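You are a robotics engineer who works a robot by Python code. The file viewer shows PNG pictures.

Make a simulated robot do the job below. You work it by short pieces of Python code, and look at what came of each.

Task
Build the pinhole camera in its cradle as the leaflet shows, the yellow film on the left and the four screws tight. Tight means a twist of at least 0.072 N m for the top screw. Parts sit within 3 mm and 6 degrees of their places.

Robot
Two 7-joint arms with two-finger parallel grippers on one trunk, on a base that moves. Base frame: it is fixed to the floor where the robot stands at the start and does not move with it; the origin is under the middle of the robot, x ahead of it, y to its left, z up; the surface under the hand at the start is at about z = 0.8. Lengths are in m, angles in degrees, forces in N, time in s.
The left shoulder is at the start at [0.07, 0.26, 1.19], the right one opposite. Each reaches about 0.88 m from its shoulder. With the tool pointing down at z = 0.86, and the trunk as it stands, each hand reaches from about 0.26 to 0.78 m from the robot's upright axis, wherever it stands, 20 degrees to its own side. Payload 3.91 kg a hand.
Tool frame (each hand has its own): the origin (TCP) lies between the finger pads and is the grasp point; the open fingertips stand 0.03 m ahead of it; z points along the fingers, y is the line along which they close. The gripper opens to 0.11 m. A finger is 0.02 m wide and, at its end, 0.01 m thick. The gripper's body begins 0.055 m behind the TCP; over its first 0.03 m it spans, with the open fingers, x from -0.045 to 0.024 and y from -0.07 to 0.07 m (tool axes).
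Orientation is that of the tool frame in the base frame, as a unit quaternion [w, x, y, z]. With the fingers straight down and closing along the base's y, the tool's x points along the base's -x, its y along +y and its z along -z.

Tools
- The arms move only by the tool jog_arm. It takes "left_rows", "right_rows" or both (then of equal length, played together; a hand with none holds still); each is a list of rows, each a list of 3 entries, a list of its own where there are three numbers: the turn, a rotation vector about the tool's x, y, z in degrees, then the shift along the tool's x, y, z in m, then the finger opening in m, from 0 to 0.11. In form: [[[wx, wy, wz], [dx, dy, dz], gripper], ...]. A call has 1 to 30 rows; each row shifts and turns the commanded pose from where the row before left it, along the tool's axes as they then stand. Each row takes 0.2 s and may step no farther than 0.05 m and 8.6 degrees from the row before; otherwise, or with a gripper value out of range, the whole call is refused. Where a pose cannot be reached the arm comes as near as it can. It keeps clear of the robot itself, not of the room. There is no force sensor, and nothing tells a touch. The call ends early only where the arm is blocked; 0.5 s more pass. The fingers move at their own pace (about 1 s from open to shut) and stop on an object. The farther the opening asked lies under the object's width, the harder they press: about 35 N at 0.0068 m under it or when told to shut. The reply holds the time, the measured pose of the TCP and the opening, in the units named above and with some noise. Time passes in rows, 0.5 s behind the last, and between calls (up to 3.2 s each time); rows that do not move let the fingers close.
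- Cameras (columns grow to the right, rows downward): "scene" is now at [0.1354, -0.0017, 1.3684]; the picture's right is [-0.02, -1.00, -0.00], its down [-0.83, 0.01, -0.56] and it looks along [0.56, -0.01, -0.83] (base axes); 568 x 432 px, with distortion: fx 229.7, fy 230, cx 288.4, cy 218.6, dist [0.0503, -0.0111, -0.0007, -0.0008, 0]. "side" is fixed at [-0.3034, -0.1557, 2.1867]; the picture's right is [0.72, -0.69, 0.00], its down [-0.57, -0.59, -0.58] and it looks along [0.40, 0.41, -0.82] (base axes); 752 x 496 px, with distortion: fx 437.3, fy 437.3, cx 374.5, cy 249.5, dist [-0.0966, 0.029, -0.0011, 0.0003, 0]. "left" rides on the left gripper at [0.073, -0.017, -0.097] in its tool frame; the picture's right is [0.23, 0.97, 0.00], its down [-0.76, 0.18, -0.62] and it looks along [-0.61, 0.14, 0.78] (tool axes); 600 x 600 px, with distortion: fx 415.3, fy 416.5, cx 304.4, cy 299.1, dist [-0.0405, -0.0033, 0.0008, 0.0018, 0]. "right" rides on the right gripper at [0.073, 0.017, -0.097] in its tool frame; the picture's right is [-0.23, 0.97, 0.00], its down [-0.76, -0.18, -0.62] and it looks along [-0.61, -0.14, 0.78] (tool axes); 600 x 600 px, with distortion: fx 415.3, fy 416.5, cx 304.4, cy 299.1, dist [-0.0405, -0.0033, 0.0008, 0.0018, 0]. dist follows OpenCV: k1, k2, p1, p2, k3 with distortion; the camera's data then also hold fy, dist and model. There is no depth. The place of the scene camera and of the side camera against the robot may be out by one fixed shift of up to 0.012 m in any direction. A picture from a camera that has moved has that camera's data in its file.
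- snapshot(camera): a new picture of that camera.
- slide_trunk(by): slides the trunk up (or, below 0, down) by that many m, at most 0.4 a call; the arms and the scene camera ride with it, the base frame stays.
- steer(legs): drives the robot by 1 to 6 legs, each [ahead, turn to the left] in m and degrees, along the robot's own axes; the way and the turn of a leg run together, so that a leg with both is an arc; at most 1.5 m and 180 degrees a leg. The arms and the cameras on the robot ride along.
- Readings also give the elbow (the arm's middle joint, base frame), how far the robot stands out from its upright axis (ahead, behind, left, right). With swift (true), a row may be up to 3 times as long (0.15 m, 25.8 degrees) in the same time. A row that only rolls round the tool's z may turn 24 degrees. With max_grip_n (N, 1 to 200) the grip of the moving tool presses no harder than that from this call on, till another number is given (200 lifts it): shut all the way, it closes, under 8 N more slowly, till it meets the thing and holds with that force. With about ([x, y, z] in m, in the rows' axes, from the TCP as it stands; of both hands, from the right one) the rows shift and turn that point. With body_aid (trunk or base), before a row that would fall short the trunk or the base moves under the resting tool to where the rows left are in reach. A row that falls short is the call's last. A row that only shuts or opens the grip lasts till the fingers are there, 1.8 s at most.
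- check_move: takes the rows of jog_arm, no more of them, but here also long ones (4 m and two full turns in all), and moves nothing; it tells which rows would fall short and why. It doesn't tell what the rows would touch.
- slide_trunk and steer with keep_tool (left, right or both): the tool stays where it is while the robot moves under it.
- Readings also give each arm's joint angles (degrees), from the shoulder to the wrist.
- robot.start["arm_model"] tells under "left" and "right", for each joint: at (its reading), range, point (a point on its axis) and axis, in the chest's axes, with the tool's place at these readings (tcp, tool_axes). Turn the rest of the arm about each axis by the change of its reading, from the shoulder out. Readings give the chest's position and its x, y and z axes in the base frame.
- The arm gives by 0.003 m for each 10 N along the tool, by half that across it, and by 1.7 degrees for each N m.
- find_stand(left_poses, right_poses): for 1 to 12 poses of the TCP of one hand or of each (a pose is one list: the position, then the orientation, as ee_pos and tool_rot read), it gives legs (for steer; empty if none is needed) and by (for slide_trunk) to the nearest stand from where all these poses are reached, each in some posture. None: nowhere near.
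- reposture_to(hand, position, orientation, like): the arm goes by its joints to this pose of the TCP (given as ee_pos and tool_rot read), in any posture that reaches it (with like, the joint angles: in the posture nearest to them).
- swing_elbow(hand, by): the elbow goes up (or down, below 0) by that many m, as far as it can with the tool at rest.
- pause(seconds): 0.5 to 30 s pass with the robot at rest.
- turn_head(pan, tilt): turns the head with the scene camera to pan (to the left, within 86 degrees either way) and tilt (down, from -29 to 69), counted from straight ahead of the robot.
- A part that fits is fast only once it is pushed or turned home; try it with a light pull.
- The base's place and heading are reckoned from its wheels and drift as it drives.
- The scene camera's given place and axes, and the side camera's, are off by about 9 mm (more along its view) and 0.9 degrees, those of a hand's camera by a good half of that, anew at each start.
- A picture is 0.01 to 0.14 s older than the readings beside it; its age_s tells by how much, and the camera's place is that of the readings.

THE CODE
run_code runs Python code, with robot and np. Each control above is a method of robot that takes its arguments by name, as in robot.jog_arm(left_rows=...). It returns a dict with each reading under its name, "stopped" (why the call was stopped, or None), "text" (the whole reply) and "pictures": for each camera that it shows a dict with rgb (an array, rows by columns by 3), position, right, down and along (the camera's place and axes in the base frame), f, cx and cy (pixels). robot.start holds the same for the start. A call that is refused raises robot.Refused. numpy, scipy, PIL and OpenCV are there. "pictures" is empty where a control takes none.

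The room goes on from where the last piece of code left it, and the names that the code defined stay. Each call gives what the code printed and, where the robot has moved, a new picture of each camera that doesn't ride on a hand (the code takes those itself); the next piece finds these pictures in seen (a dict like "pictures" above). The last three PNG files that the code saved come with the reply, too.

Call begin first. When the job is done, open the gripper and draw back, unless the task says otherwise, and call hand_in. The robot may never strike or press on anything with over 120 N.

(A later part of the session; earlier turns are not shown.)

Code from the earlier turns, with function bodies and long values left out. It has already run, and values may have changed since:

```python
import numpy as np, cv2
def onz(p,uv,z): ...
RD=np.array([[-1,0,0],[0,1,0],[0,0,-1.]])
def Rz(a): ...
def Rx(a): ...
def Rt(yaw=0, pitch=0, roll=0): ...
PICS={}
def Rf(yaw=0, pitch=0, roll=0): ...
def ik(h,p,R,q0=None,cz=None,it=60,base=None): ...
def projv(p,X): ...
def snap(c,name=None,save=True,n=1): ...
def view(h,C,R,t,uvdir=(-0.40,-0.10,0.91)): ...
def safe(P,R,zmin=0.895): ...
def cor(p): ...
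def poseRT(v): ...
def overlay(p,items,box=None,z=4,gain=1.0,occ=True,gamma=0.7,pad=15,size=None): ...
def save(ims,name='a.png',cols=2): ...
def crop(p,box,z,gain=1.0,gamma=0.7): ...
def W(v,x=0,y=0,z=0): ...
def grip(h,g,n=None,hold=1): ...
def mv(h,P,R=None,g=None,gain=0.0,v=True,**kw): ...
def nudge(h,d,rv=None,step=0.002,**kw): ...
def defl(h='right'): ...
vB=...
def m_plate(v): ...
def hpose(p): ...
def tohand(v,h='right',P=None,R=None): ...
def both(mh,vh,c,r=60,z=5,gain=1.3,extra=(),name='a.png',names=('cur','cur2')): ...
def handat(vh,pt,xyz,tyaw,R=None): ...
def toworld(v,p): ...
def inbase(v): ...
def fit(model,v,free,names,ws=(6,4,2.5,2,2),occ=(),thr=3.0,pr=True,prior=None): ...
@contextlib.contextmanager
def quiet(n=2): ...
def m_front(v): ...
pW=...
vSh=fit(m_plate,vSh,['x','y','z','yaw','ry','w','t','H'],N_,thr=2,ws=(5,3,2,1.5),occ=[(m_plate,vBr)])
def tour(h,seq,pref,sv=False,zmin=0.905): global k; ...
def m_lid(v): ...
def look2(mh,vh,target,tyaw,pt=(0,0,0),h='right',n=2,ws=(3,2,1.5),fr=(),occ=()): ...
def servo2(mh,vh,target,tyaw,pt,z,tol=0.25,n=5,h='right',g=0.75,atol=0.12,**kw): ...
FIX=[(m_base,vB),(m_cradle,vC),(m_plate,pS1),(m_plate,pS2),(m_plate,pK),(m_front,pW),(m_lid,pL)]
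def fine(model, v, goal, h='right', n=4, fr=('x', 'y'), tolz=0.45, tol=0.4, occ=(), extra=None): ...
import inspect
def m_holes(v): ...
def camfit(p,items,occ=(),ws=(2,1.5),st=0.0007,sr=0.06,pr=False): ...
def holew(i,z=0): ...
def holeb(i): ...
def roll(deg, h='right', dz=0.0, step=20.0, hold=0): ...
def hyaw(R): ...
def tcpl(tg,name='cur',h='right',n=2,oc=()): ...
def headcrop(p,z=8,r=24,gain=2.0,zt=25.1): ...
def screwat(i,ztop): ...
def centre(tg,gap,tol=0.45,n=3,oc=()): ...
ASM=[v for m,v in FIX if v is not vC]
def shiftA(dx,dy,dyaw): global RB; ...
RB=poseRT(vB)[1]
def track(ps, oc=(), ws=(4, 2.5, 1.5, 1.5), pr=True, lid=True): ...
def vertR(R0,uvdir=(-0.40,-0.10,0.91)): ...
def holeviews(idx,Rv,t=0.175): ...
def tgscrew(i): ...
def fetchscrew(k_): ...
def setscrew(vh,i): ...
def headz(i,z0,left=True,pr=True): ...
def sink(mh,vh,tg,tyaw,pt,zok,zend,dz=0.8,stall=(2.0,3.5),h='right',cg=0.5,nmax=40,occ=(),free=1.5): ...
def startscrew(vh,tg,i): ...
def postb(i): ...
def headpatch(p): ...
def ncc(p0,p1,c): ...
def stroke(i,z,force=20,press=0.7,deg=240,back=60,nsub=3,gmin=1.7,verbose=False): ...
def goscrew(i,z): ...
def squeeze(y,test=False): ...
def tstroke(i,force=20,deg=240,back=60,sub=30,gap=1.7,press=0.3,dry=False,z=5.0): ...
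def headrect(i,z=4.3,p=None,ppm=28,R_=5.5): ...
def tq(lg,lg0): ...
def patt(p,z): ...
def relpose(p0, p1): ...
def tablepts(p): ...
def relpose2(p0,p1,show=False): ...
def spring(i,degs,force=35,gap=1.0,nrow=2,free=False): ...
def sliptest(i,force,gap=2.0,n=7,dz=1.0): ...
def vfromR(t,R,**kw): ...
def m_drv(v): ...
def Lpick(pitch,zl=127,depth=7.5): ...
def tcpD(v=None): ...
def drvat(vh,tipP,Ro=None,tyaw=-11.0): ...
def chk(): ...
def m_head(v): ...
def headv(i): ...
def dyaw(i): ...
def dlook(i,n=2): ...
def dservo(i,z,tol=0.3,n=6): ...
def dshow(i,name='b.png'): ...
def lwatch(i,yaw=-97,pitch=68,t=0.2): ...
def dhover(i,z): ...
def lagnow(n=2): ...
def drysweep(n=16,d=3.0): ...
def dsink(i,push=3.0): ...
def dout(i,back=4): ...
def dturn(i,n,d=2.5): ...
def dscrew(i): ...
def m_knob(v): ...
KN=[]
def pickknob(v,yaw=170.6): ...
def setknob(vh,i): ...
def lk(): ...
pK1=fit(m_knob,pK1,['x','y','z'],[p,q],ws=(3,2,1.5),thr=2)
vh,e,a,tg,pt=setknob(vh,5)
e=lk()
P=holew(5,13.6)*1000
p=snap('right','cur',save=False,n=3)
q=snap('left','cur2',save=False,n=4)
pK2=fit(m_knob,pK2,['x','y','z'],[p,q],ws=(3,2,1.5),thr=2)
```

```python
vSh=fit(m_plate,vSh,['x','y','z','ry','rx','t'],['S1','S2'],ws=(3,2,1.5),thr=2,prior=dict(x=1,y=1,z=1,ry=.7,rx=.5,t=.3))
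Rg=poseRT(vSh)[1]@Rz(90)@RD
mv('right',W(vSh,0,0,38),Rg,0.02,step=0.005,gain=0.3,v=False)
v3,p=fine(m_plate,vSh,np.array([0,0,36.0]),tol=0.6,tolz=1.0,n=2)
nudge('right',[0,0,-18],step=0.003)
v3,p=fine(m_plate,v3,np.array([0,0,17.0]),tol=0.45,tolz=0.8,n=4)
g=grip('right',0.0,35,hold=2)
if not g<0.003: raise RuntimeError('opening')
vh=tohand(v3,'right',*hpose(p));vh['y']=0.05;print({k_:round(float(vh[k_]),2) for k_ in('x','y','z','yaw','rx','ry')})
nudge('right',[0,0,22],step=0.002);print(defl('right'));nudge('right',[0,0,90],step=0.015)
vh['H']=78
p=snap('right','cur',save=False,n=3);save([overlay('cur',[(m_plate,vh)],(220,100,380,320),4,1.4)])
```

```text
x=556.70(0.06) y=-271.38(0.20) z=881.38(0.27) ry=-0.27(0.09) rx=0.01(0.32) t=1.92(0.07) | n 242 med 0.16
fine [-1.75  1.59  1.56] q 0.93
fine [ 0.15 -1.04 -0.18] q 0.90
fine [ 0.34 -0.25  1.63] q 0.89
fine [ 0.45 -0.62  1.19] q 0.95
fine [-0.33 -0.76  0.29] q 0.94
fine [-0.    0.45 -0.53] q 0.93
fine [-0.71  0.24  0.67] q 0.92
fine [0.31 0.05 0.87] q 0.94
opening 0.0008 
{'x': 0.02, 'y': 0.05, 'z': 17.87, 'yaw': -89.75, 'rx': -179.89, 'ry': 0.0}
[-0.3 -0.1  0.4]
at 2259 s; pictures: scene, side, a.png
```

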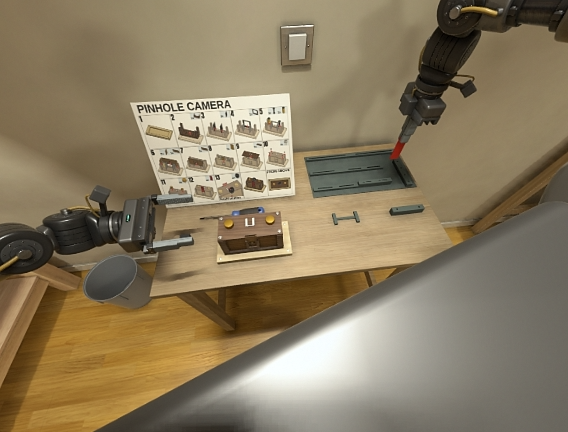

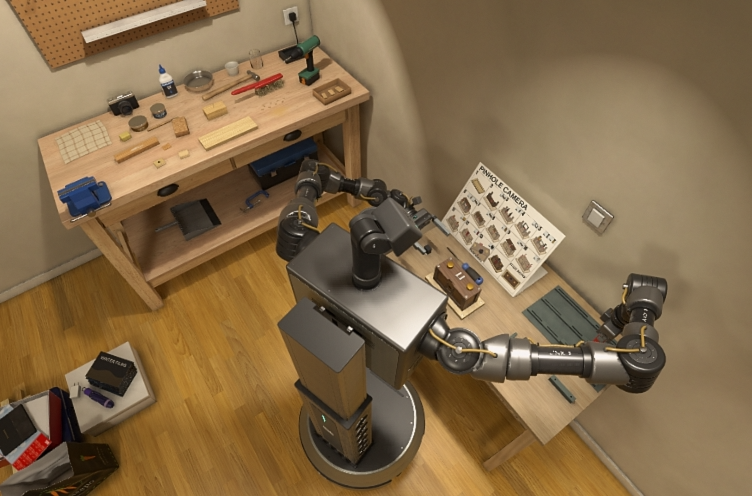

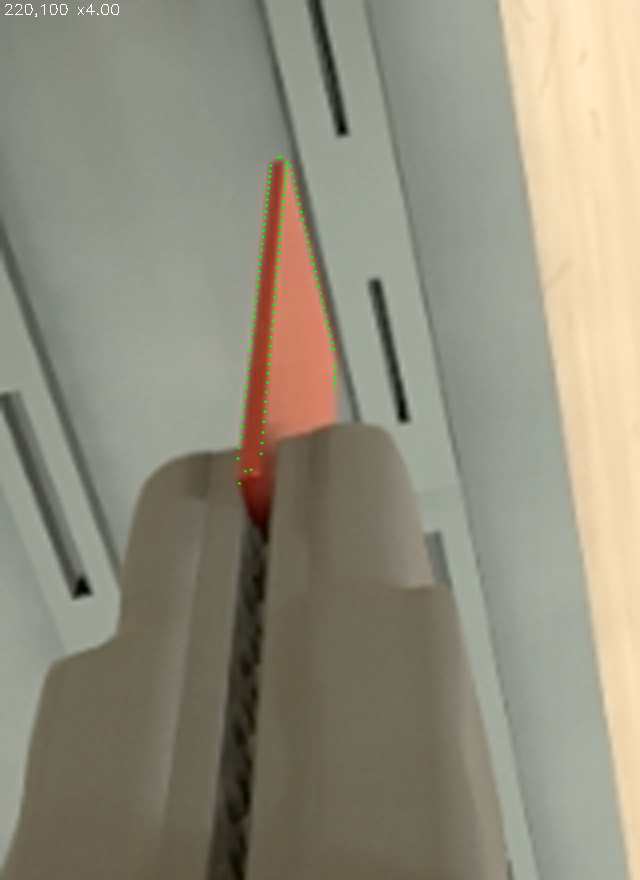

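```python
mv('right',[0.48,-0.08,1.03],Rt(80.6),v=False)
C=W(vB,-31,0,62)
for yw,pt_,t in ((-50,68,0.24),(-60,68,0.24),(-45,62,0.24),(-55,75,0.24)):
    R=Rf(yw,pt_);P=view('left',C,R,t);print(yw,pt_,np.round(RB.T@(P-poseRT(vB)[0])*1000),safe(P,R,0.85),ik('left',P,R)[1:3])
R=Rf(-55,68);mv('left',view('left',C,R,0.24)+[0,0.02,0.02],R,v=False);mv('left',view('left',C,R,0.24),R,hold=1,v=False)
ptS=(0,0,-78)
P,R=handat(vh,ptS,(-33,0,100),0);mv('right',P,R,step=0.03,gain=0.5)
P,R=handat(vh,ptS,(-32,0,84),0);mv('right',P,R,step=0.005,gain=0.3)
p=snap('right','cur',save=False,n=3);q=snap('left','cur2',save=False,n=4);q['pair']=p;track([p,q],oc=[(m_plate,vh)],lid=False)
vh=fit(m_plate,vh,['x','H','rx','ry','yaw','w'],[p,q],ws=(3,2,1.5),thr=2,occ=FIX,prior=dict(x=.5,H=1,rx=.4,ry=.3,yaw=.3,w=.3))
save([overlay('cur',[(m_plate,vh)]+FIX,(200,60,400,300),4,1.5),overlay('cur2',[(m_plate,vh)]+FIX,(200,30,420,300),4,1.5)])
```

```text
-50 68 [-106.   73.  130.] True (0.0, 7)
-60 68 [-93.  85. 130.] True (0.0, 12)
-45 62 [-106.   61.  140.] True (0.0, 4)
-55 75 [-105.   84.  117.] True (0.0, 13)
right tgt [ 426.9  207.1 1019.5] err [ 2.2 -1.1  4.8] [-0.04 -0.19  0.02] open 0.0008
right tgt [ 427.9  207.  1003.5] err [-1.1 -1.3  2.2] [ 0.03 -0.21 -0.03] open 0.0008
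track [0.07 0.01 0.06 0.   0.   0.  ] body in cradle [0.06 0.26] -0.42 | lid on body [ 0.6  -0.43] -0.09 md 0.22
x=-0.31(0.11) H=77.45(0.25) rx=-180.34(0.14) ry=-0.09(0.06) yaw=-90.09(0.19) w=25.61(0.13) | n 289 med 0.21
at 2267 s; pictures: scene, side, a.png
```

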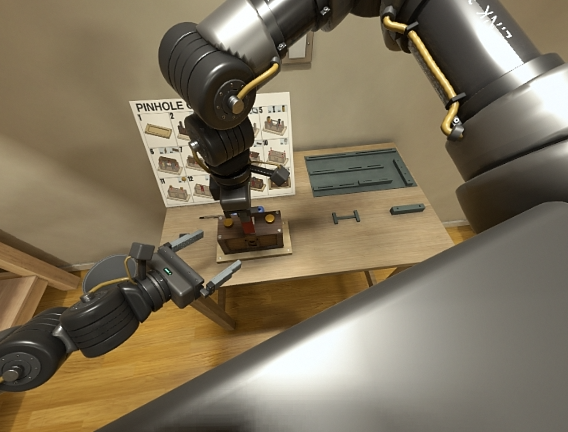

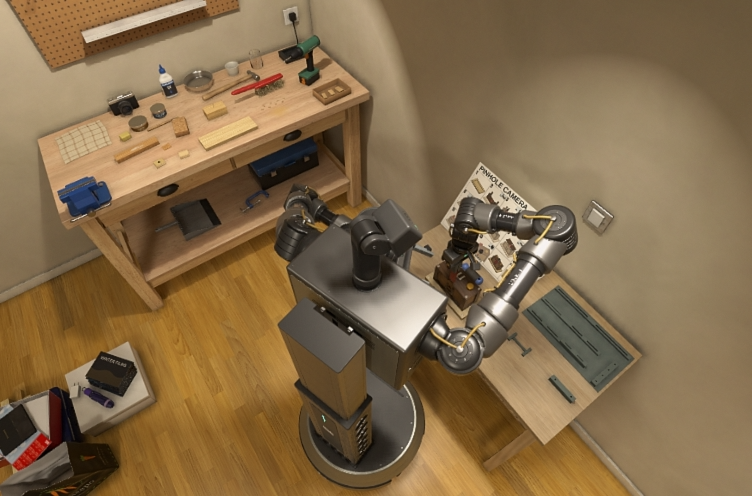

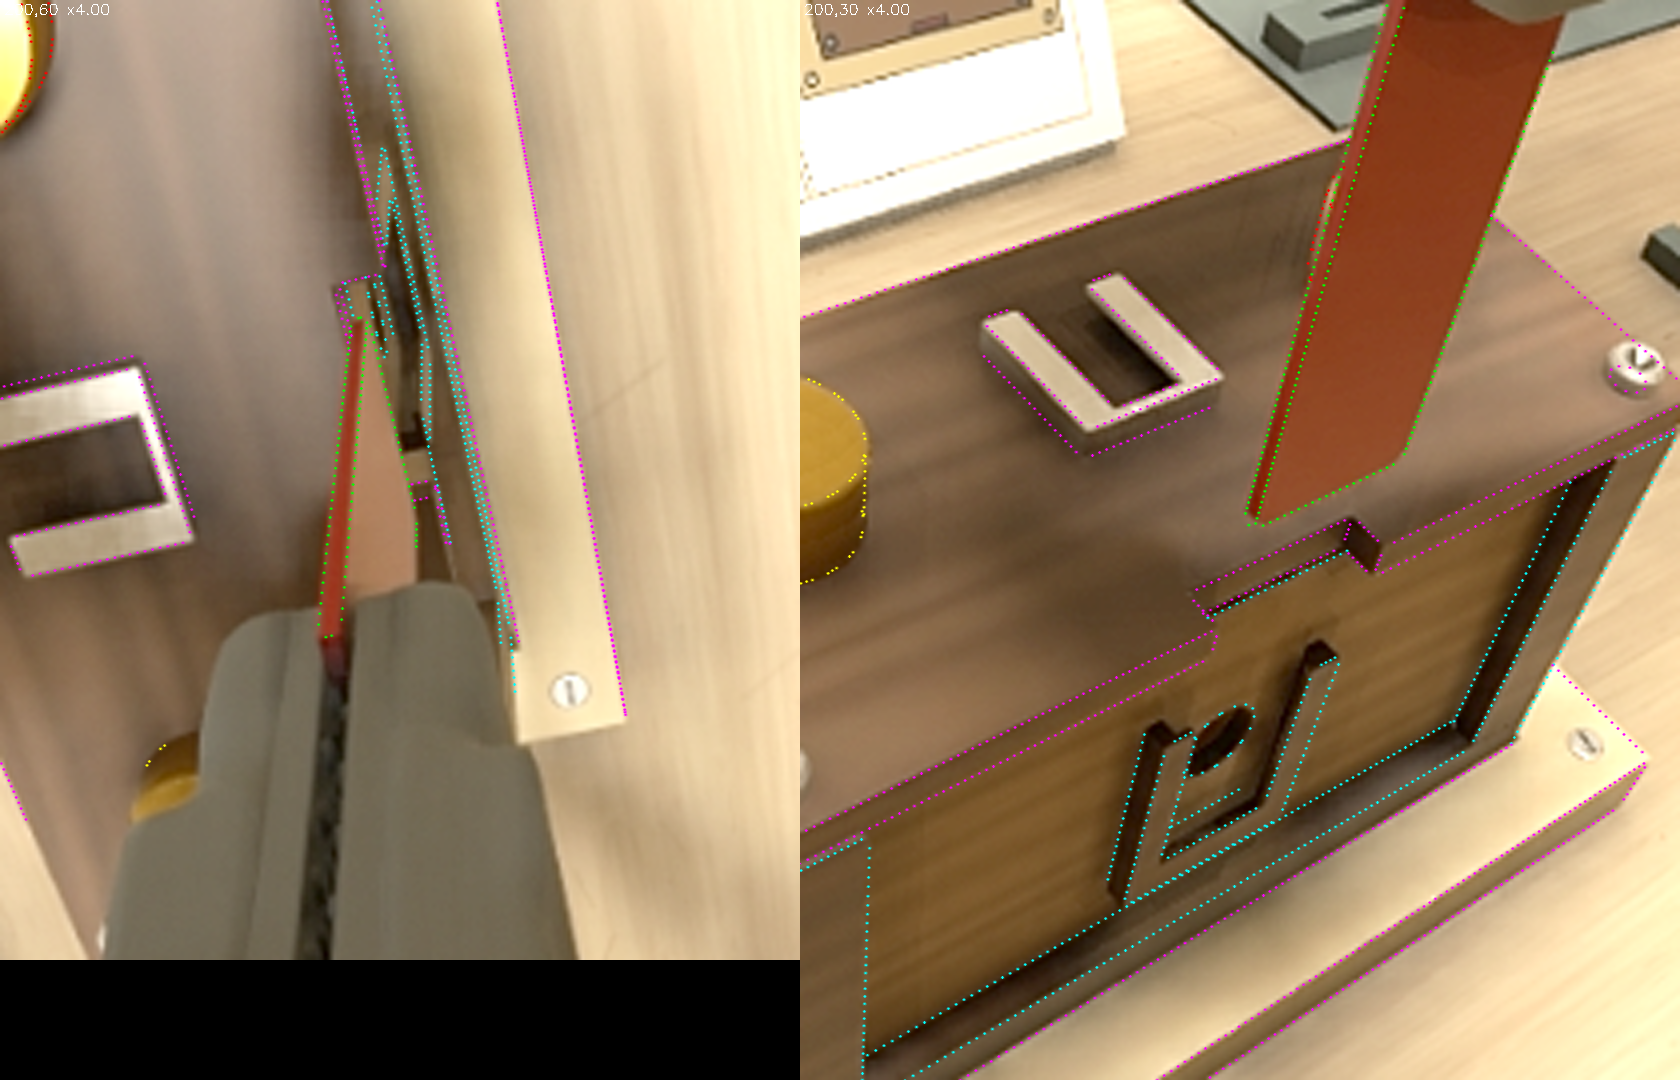

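```python
ptS=(0,0,-vh['H']);tgS=np.array([-32.3,-0.25,0])
with quiet(1): vh,e,a=servo2(m_plate,vh,tgS,0,ptS,77,tol=0.4,n=5,g=0.6,atol=0.15)
def sink2(tg,zend,dz=1.3,stall=3.0,nmax=45,cg=0.45,gx=1.0):
    v,e,a=look2(m_plate,vh,tg,0,pt=ptS,n=1);low=e[2];s=0
    for i in range(nmax):
        c=np.where(np.abs(e[:2])>0.25,-cg*np.clip(e[:2],-1.2,1.2),0)*(1 if s<1.5 else 0.3)*[gx,1]
        d=min(dz,max(0.5,e[2]-zend));nudge('right',RB@np.r_[c,-d],step=0.0008);s+=d
        v,e,a=look2(m_plate,vh,tg,0,pt=ptS,n=1)
        if e[2]<low-0.3: s=max(0,s-(low-e[2]));low=e[2]
        if e[2]<zend+0.4 or s>stall: break
    print('stall %.1f'%s);return e,a
with quiet(5): e,a=sink2(tgS,55)
tgS=np.array([-30.9,-0.2,0])
vh,e,a=servo2(m_plate,vh,tgS,0,ptS,53.5,tol=0.3,n=5,g=0.6,atol=0.15)
look2(m_plate,vh,tgS,0,pt=ptS,n=3);both(m_plate,vh,W(vB,-31,0,52),r=50,z=8,gain=1.8)
```

```text
(5 lines)
e [-0.06  0.28 77.04] a [ 0.17 -0.11 -0.25] defl [-1.5 -0.5  1.7] n 1134 183 sd [0.15 0.2  0.19] md 0.22
(21 lines)
e [ 0.35  0.2  56.89] a [ 0.17 -0.16 -0.28] defl [-0.1 -1.   2.3] n 1167 145 sd [0.16 0.19 0.17] md 0.21
e [-0.56  0.28 55.8 ] a [ 0.12 -0.15 -0.27] defl [-0.8 -0.8  2.5] n 1163 153 sd [0.16 0.18 0.17] md 0.21
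e [ 0.32  0.45 56.58] a [ 0.16 -0.14 -0.26] defl [-0.2 -0.6  4.1] n 1179 144 sd [0.16 0.19 0.17] md 0.21
e [-0.23  0.67 54.18] a [ 0.15 -0.15 -0.25] defl [-0.7 -0.3  3. ] n 1166 142 sd [0.16 0.18 0.17] md 0.23
stall 1.3
e [-1.63  0.62 54.17] a [ 0.15 -0.15 -0.25] defl [-0.7 -0.3  3. ] n 1171 143 sd [0.16 0.18 0.17] md 0.23
e [-0.67  0.74 54.15] a [ 0.15 -0.15 -0.24] defl [-0.9  0.2  3.5] n 1178 140 sd [0.16 0.18 0.16] md 0.21
e [ 0.18 -0.94 53.79] a [-0.4  -0.08  0.29] defl [-0.3 -0.3  3.6] n 1189 141 sd [0.15 0.18 0.17] md 0.26
e [-0.58 -0.08 52.63] a [ 0.16 -0.12  0.23] defl [-1.1 -0.5  2.6] n 1189 141 sd [0.15 0.18 0.16] md 0.24
e [-0.29 -0.57 53.19] a [ 0.13 -0.14 -0.33] defl [-1.1 -1.1  2.6] n 1191 142 sd [0.15 0.18 0.16] md 0.25
e [ 0.33 -0.61 53.24] a [ 0.14 -0.05  0.23] defl [-0.5 -1.5  2.4] n 1185 145 sd [0.15 0.18 0.17] md 0.27
e [ 0.33 -0.61 53.24] a [ 0.14 -0.05  0.23] defl [-0.5 -1.5  2.4] n 1187 145 sd [0.15 0.18 0.17] md 0.27
at 2286 s; pictures: scene, side, a.png
```

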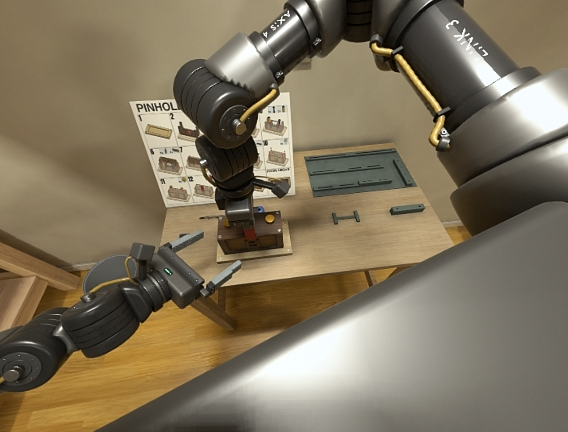

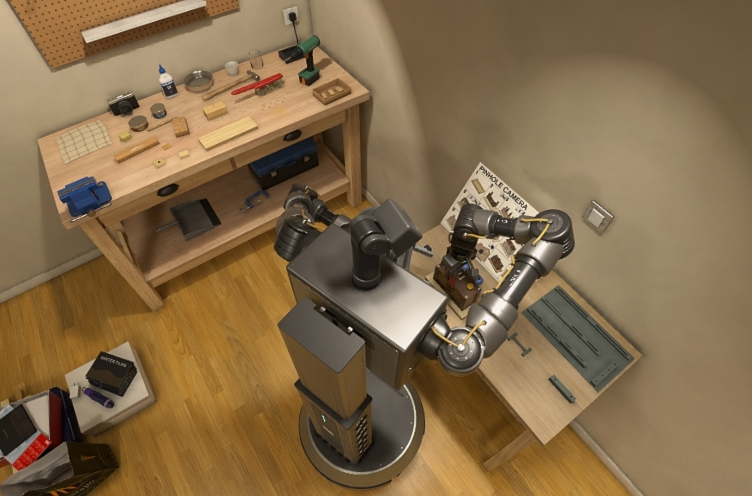

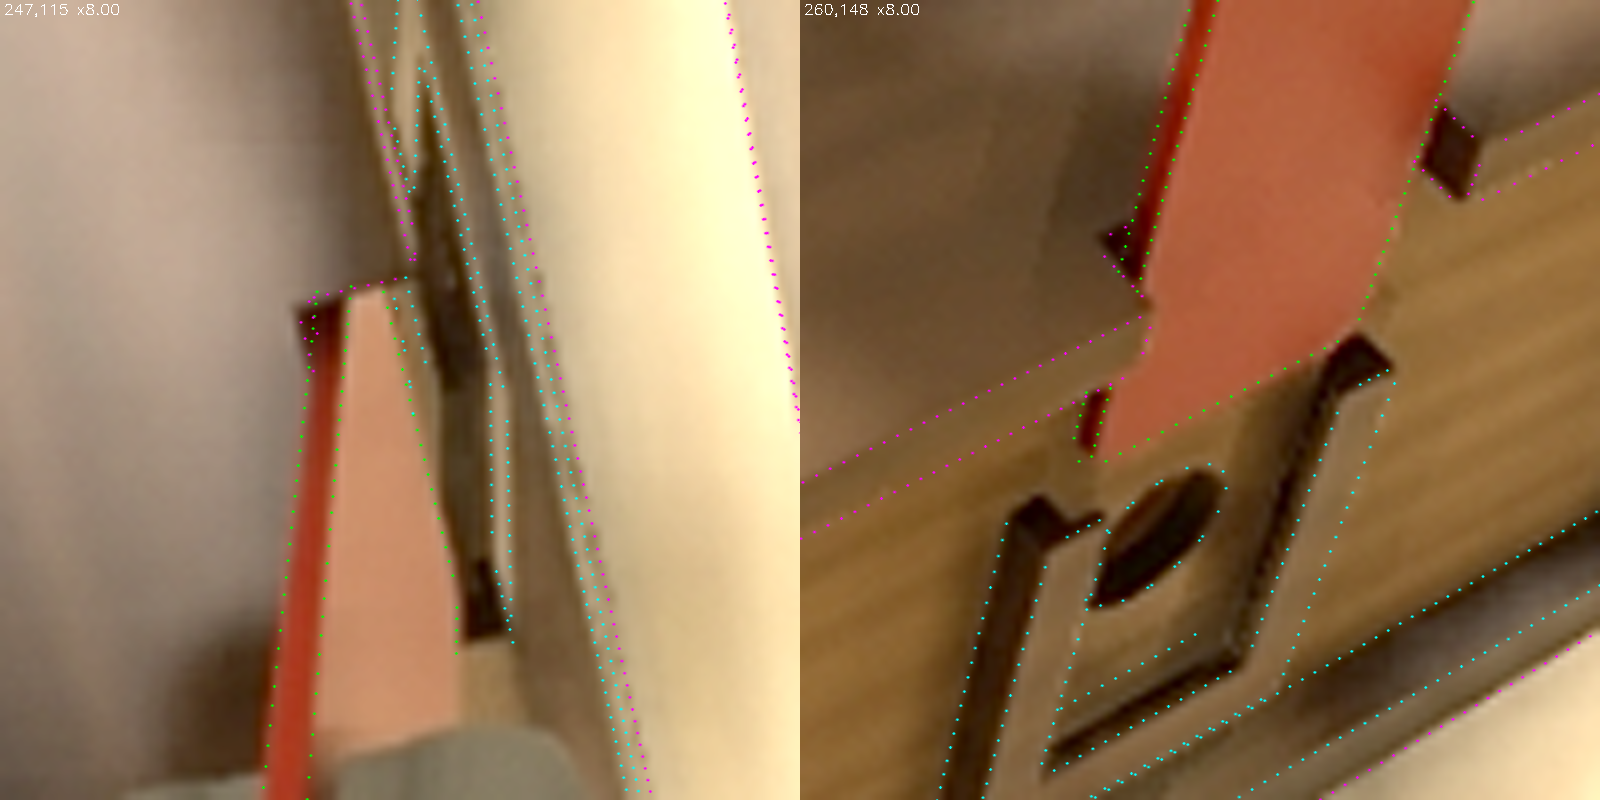

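```python
tgS=np.array([-30.8,-0.2,0])
with quiet(12): e,a=sink2(tgS,44,dz=1.0,stall=2.6)
look2(m_plate,vh,tgS,0,pt=ptS,n=3);both(m_plate,vh,W(vB,-31,0,48),r=50,z=8,gain=1.8)
```

```text
(14 lines)
e [ 0.24 -0.63 50.87] a [ 0.09 -0.02  0.2 ] defl [-0.4 -2.   2. ] n 1196 137 sd [0.15 0.18 0.16] md 0.25
e [ 0.39  0.9  50.6 ] a [0.12 0.02 0.12] defl [-0.1 -0.8  2.8] n 1181 132 sd [0.15 0.18 0.17] md 0.34
e [ 0.21  0.13 49.4 ] a [ 0.11 -0.1   0.15] defl [-0.3 -1.2  2.6] n 1201 129 sd [0.15 0.18 0.17] md 0.32
e [-0.57  0.25 49.18] a [ 0.1  -0.1   0.16] defl [-1.1 -1.   3.3] n 1202 136 sd [0.16 0.18 0.16] md 0.32
e [-1.55  0.56 48.  ] a [ 0.09 -0.1   0.15] defl [-2.2 -0.7  3.2] n 1164 136 sd [0.16 0.18 0.16] md 0.26
e [ 0.03  0.58 46.73] a [ 0.05 -0.09  0.17] defl [-1.1 -0.4  2.9] n 1184 129 sd [0.16 0.18 0.16] md 0.32
e [-0.88  0.09 45.25] a [ 0.12 -0.15  0.16] defl [-2.1 -0.7  2.4] n 1172 128 sd [0.15 0.18 0.16] md 0.27
e [ 0.12  0.09 44.47] a [ 0.07 -0.16  0.17] defl [-1.5 -0.6  2.6] n 1209 123 sd [0.15 0.18 0.16] md 0.31
e [ 0.17  0.02 44.58] a [ 0.09 -0.15  0.15] defl [-1.5 -0.7  3.2] n 1206 124 sd [0.15 0.18 0.16] md 0.31
e [ 0.19  0.06 44.57] a [ 0.08 -0.14  0.15] defl [-1.5 -0.7  3.8] n 1206 124 sd [0.15 0.18 0.16] md 0.31
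e [ 0.24  0.21 43.48] a [ 0.15 -0.14  0.16] defl [-1.4 -0.6  3.3] n 1202 110 sd [0.16 0.18 0.16] md 0.32
stall 1.3
e [ 0.23  0.21 43.48] a [ 0.15 -0.13  0.16] defl [-1.4 -0.6  3.3] n 1201 111 sd [0.16 0.18 0.16] md 0.33
at 2292 s; pictures: scene, side, a.png
```

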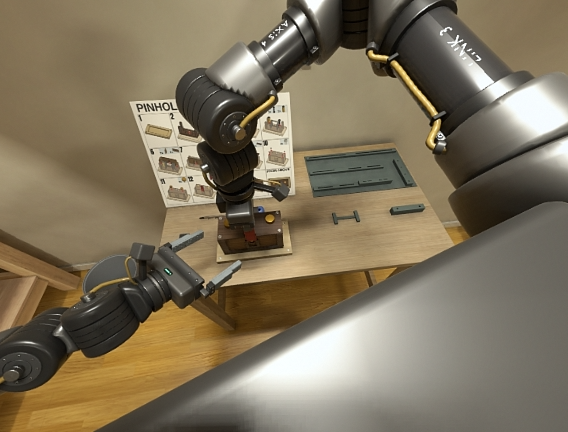

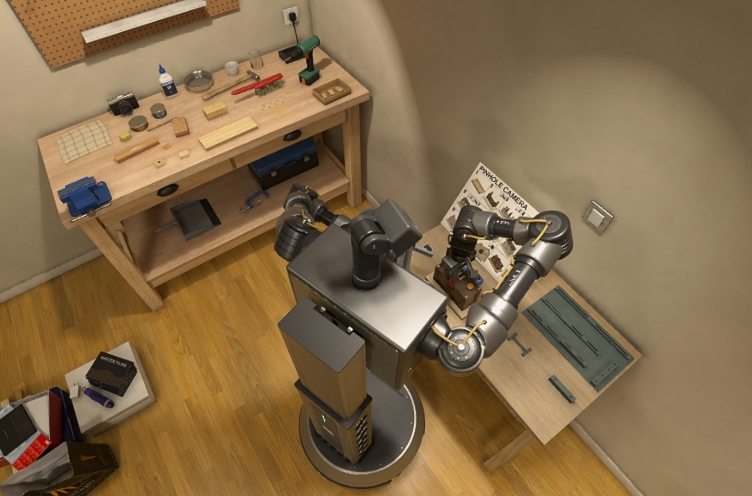

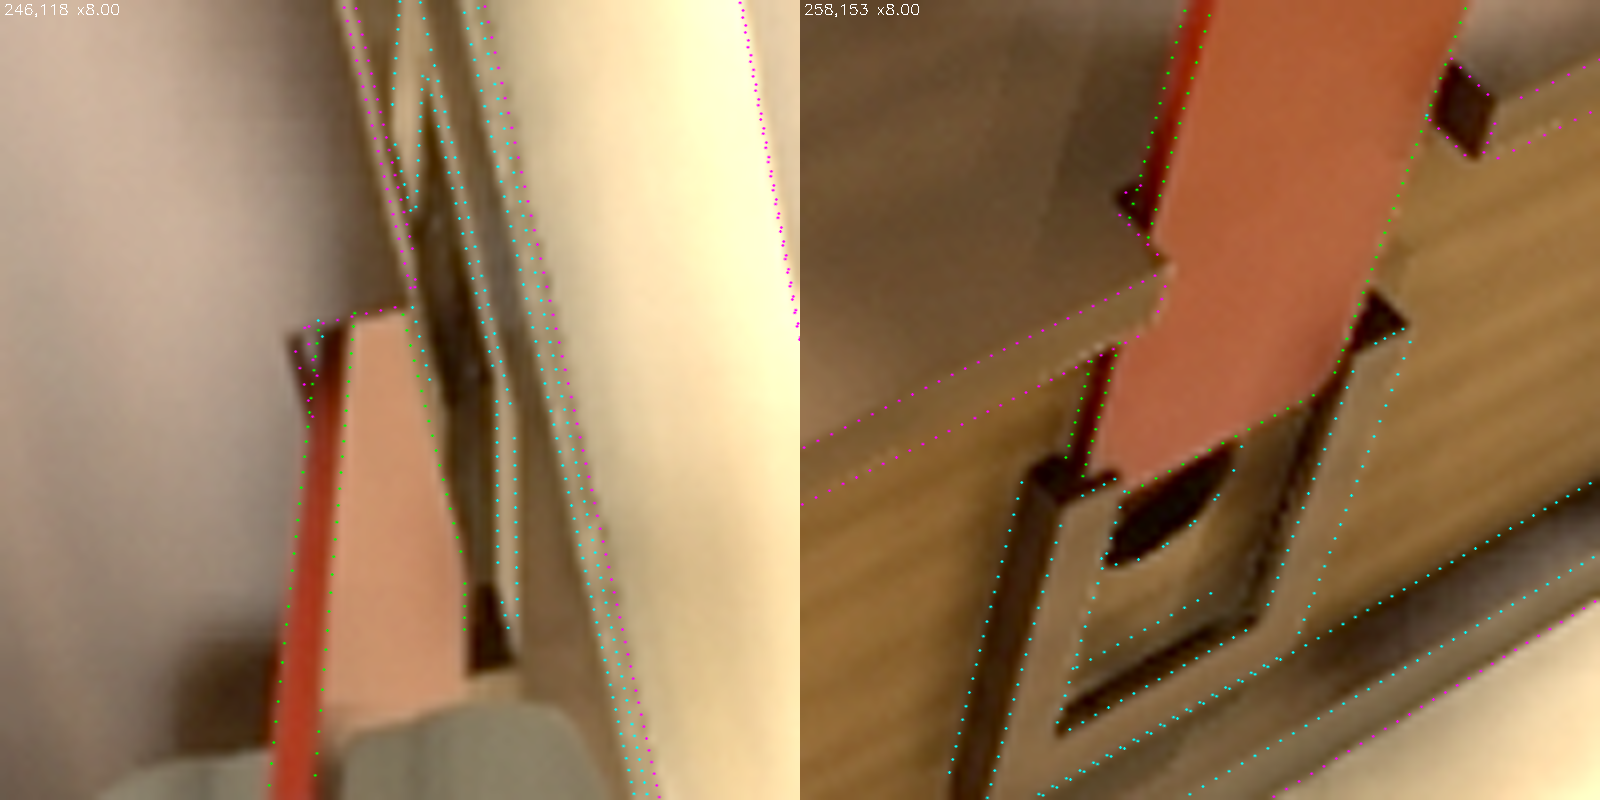

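```python
tgS=np.array([-31.1,-0.2,0])
with quiet(30): e,a=sink2(tgS,11,dz=1.5,stall=3.6,cg=0.35)
look2(m_plate,vh,tgS,0,pt=ptS,n=3);both(m_plate,vh,W(vB,-31,0,45),r=65,z=6,gain=1.8)
```

```text
(24 lines)
e [ 0.53  0.21 43.48] a [ 0.15 -0.13  0.16] defl [-1.4 -0.6  3.3] n 1202 111 sd [0.16 0.18 0.16] md 0.33
e [-0.19  0.61 42.01] a [ 0.13 -0.12  0.18] defl [-1.9 -0.2  3.3] n 1195 118 sd [0.16 0.18 0.16] md 0.33
e [-0.33 -0.29 40.68] a [ 0.14 -0.13  0.15] defl [-2.1 -0.9  3.5] n 1179 116 sd [0.15 0.17 0.15] md 0.29
e [ 0.62  0.17 38.81] a [ 0.11 -0.06  0.08] defl [-1.1 -0.5  3.1] n 1216 111 sd [0.15 0.17 0.15] md 0.34
e [ 0.59  0.27 37.45] a [ 0.07 -0.08  0.11] defl [-1.  -0.3  3.2] n 1219 110 sd [0.15 0.17 0.15] md 0.35
e [ 0.49 -0.43 35.86] a [ 0.08 -0.11  0.15] defl [-0.9 -1.   3.2] n 1190 107 sd [0.15 0.17 0.15] md 0.34
e [-0.42 -0.21 34.02] a [ 0.08 -0.12  0.2 ] defl [-1.7 -0.9  2.8] n 1185 96 sd [0.15 0.17 0.15] md 0.30
e [-0.35 -0.15 32.94] a [ 0.07 -0.12  0.17] defl [-1.7 -0.8  3.2] n 1206 94 sd [0.15 0.17 0.14] md 0.30
e [ 0.07  0.24 31.06] a [ 0.09 -0.15  0.17] defl [-1.5 -0.5  2.9] n 1211 95 sd [0.15 0.17 0.14] md 0.33
e [ 0.38  0.54 29.3 ] a [ 0.12 -0.15  0.14] defl [-1.2 -0.2  2.6] n 1222 92 sd [0.15 0.16 0.14] md 0.32
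e [-0.58  0.81 29.15] a [ 0.09 -0.15  0.2 ] defl [-2.   0.3  4. ] n 1217 79 sd [0.15 0.16 0.14] md 0.30
e [-0.32  0.04 27.31] a [ 0.1  -0.13  0.18] defl [-1.8 -0.4  3.6] n 1209 81 sd [0.15 0.16 0.14] md 0.31
e [-0.08  0.3  24.77] a [ 0.09 -0.15  0.18] defl [-1.7 -0.1  2.6] n 1224 86 sd [0.14 0.16 0.13] md 0.30
e [ 0.59  0.39 24.77] a [ 0.11 -0.09  0.16] defl [-0.9  0.   4.1] n 1234 84 sd [0.14 0.16 0.13] md 0.34
e [ 0.61  0.4  23.43] a [ 0.09 -0.06  0.2 ] defl [-0.8  0.1  4.2] n 1228 82 sd [0.15 0.16 0.13] md 0.36
e [ 0.92  0.1  20.19] a [ 0.13 -0.01  0.21] defl [-0.3 -0.2  2.5] n 1215 71 sd [0.16 0.16 0.15] md 0.48
e [ 0.1   0.34 19.1 ] a [ 0.16 -0.08  0.07] defl [-0.9 -0.   2.9] n 1231 76 sd [0.16 0.15 0.14] md 0.44
e [ 0.81  0.46 17.91] a [ 0.11 -0.11  0.14] defl [-0.3  0.3  3.2] n 1231 57 sd [0.16 0.15 0.14] md 0.46
e [-0.34 -0.04 16.12] a [ 0.17 -0.15  0.17] defl [-1.2 -0.1  2.9] n 1214 43 sd [0.16 0.15 0.13] md 0.40
e [-0.46 -0.09 15.38] a [ 0.12 -0.17  0.11] defl [-1.5 -0.1  3.7] n 1238 41 sd [0.14 0.15 0.13] md 0.48
e [-0.07  0.27 14.08] a [ 0.16 -0.14  0.15] defl [-1.2  0.2  3.9] n 1194 39 sd [0.16 0.15 0.13] md 0.37
e [-0.1   0.06 14.  ] a [ 0.23 -0.2   0.17] defl [-1.3 -0.   5.3] n 1204 41 sd [0.15 0.15 0.13] md 0.35
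e [-0.21 -0.07 14.  ] a [ 0.23 -0.27  0.14] defl [-1.6 -0.2  6.8] n 1220 41 sd [0.15 0.15 0.13] md 0.42
stall 4.4
e [-0.21 -0.07 13.99] a [ 0.23 -0.28  0.14] defl [-1.6 -0.2  6.8] n 1214 41 sd [0.15 0.15 0.13] md 0.41
at 2308 s; pictures: scene, side, a.png
```

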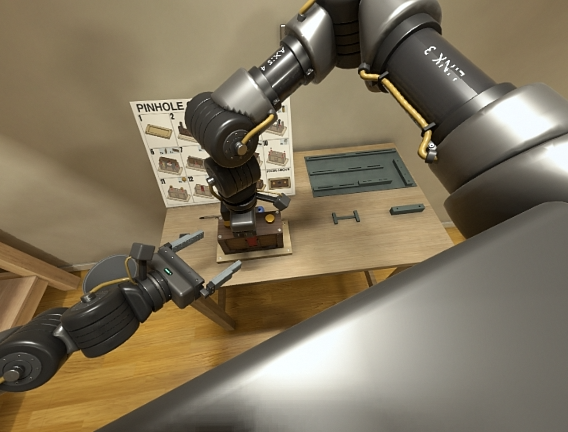

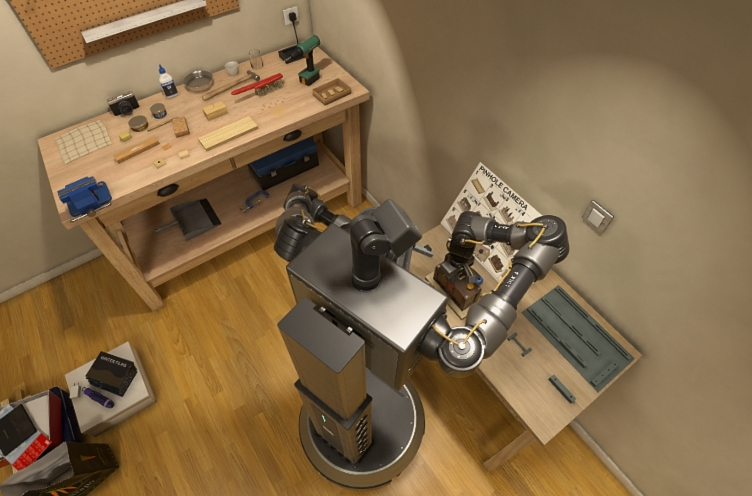

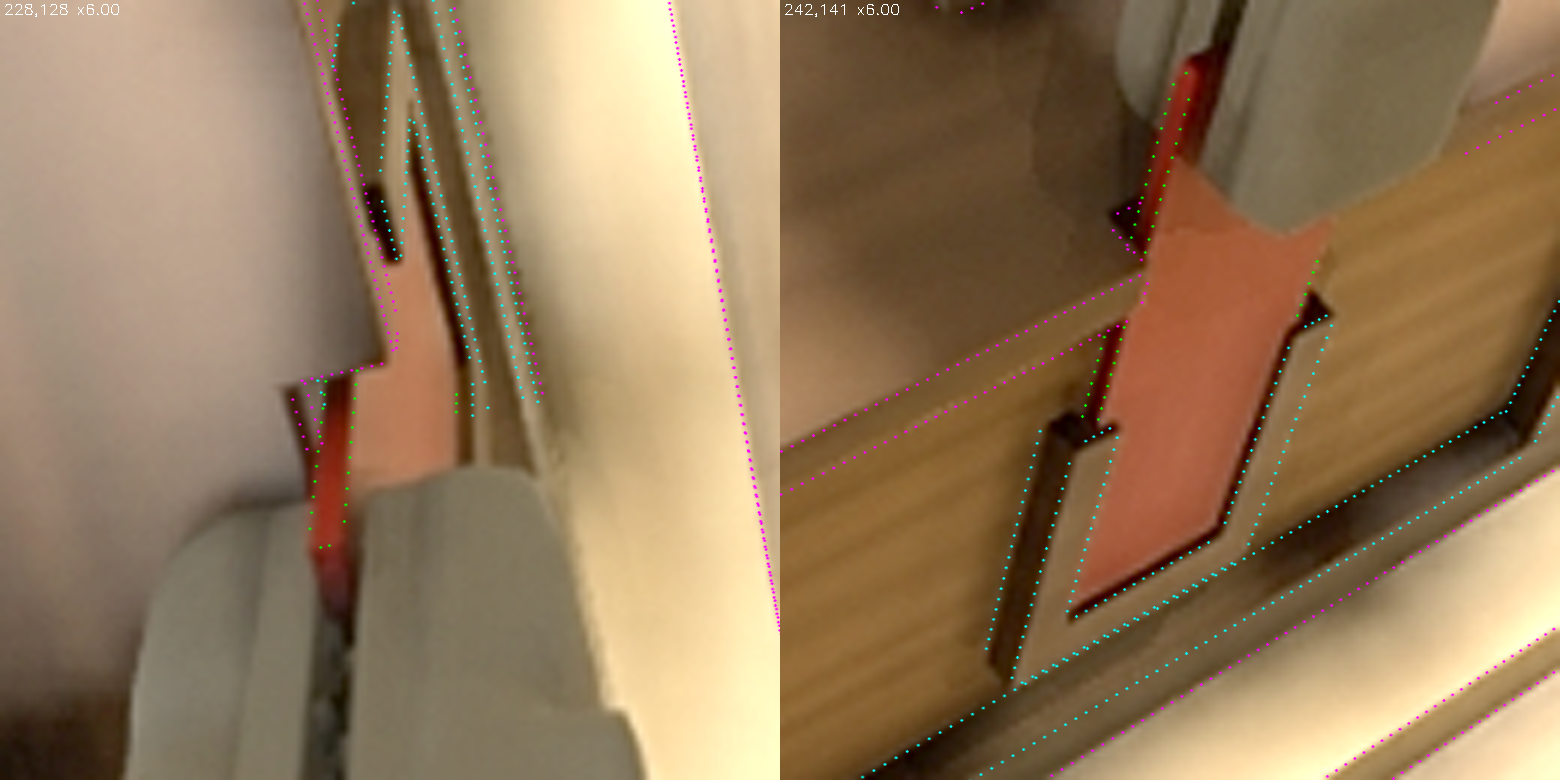

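```python
pSh=toworld(vh,PICS['cur'])
nudge('right',[0,0,3.3],step=0.002);grip('right',0.014);nudge('right',[0,0,20],step=0.004);nudge('right',[0,0,40],step=0.015)
p=snap('right','cur',save=False,n=3);q=snap('left','cur2',save=False,n=4);q['pair']=p;track([p,q],oc=[(m_plate,pSh)],lid=False)
pSh=fit(m_plate,pSh,['x','y','z','rx','ry'],[p,q],ws=(3,2,1.5),thr=2,occ=FIX,prior=dict(x=.7,y=.7,z=1,rx=.7,ry=.7));print(inbase(pSh))
FIX.append((m_plate,pSh));ASM.append(pSh)
mv('right',[0.48,0.0,1.05],Rt(150),v=False)
CV=np.array([0.505,0.385,0.812])
mv('left',[0.42,0.40,1.0],Rf(-50,50),v=False)
seq=[(CV,Rf(-50,50),0.21),(CV,Rf(-10,50),0.21),(CV,Rf(-10,0),0.21),(CV,Rf(-55,0),0.21),(CV,Rf(-100,0),0.21),(CV,Rf(-100,50),0.21),(CV,Rf(-140,45),0.21)]
for C,R,t in seq:
    P=view('left',C,R,t);print(np.round(P,3),safe(P,R,0.84),ik('left',P,R)[1:3])
p=snap('left','V0',save=False,n=3);save(p['rgb'])
```

```text
opening 0.0139 
track [ 0.56 -0.35  0.23  0.    0.    0.  ] body in cradle [0.66 0.01] -0.19 | lid on body [ 0.61 -0.43] -0.09 md 0.22
x=428.50(0.10) y=207.03(0.25) z=915.24(0.24) rx=-0.12(0.39) ry=-0.79(0.22) | n 132 med 0.27
(array([-32.01,   0.63,  91.66]), array([-0.1 , -0.79, -0.12]))
[0.466 0.438 0.882] True (0.0, 28)
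[0.442 0.4   0.882] True (0.0, 16)
[0.517 0.387 0.907] True (0.0, 21)
[0.515 0.378 0.907] True (0.0, 21)
[0.507 0.373 0.907] True (0.0, 22)
[0.52  0.448 0.882] True (0.0, 29)
[0.553 0.42  0.887] True (0.0494, 0)
at 2315 s; pictures: scene, side, a.png
```

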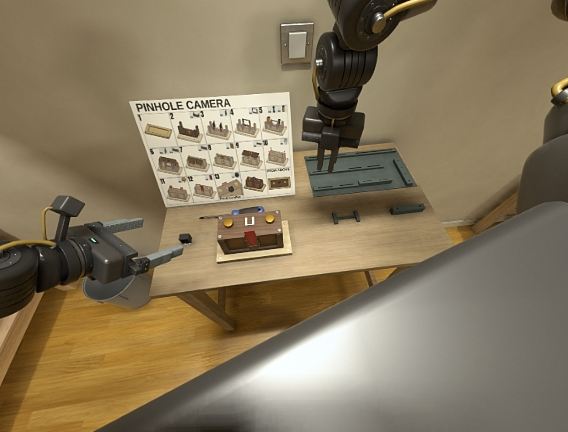

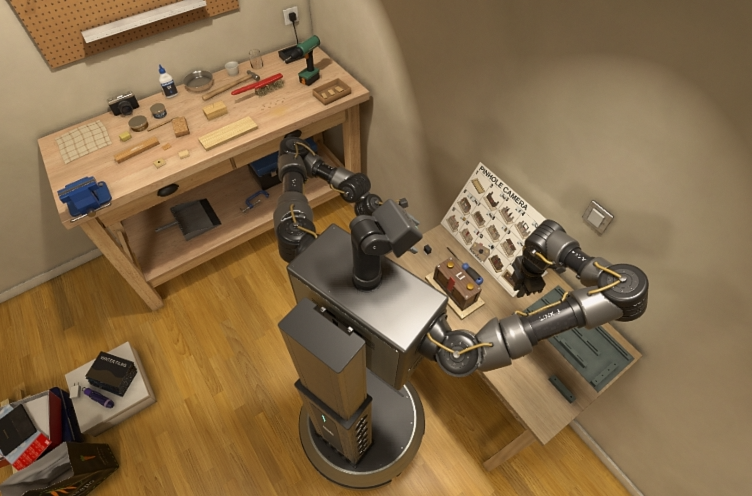

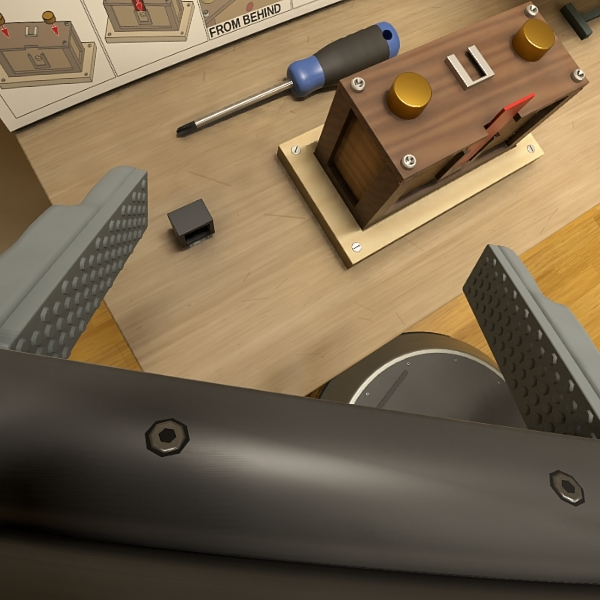

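```python
camfit(PICS['V0'],FIX);CV=onz(cor(PICS['V0']),(191,222),0.815);print(CV)
seq=[(CV,Rf(-50,55),0.205),(CV,Rf(-20,60),0.21),(CV,Rf(-10,0),0.2),(CV,Rf(-55,0),0.2),(CV,Rf(-100,0),0.2),(CV,Rf(-100,55),0.205),(CV,Rf(-125,50),0.205),(CV,Rf(-60,75),0.22)]
for C,R,t in seq:
    P=view('left',C,R,t);print(np.round(P,3),safe(P,R,0.825),ik('left',P,R)[1:3])
nm=tour('left',seq,'L',zmin=0.825)
ims=[]
for n in nm:
    camfit(PICS[n],FIX);u,w=projv(cor(PICS[n]),CV)[0].astype(int);ims.append(crop(n,(u-50,w-50,u+50,w+50),4.5,2.0,gamma=0.6))
save(ims,'a.png',4)
```

```text
[0.5211 0.3868 0.815 ]
[0.48  0.441 0.875] True (0.0, 32)
[0.451 0.417 0.873] True (0.0, 20)
[0.529 0.388 0.901] True (0.0, 21)
[0.528 0.382 0.901] True (0.0, 21)
[0.523 0.379 0.901] True (0.0, 22)
[0.536 0.454 0.875] True (0.0, 30)
[0.56  0.436 0.88 ] True (0.0, 2)
[0.477 0.473 0.857] True (0.0, 44)
['L89', 'L90', 'L91', 'L92', 'L93', 'L94', 'L95', 'L96']
at 2329 s; pictures: scene, side, a.png
```

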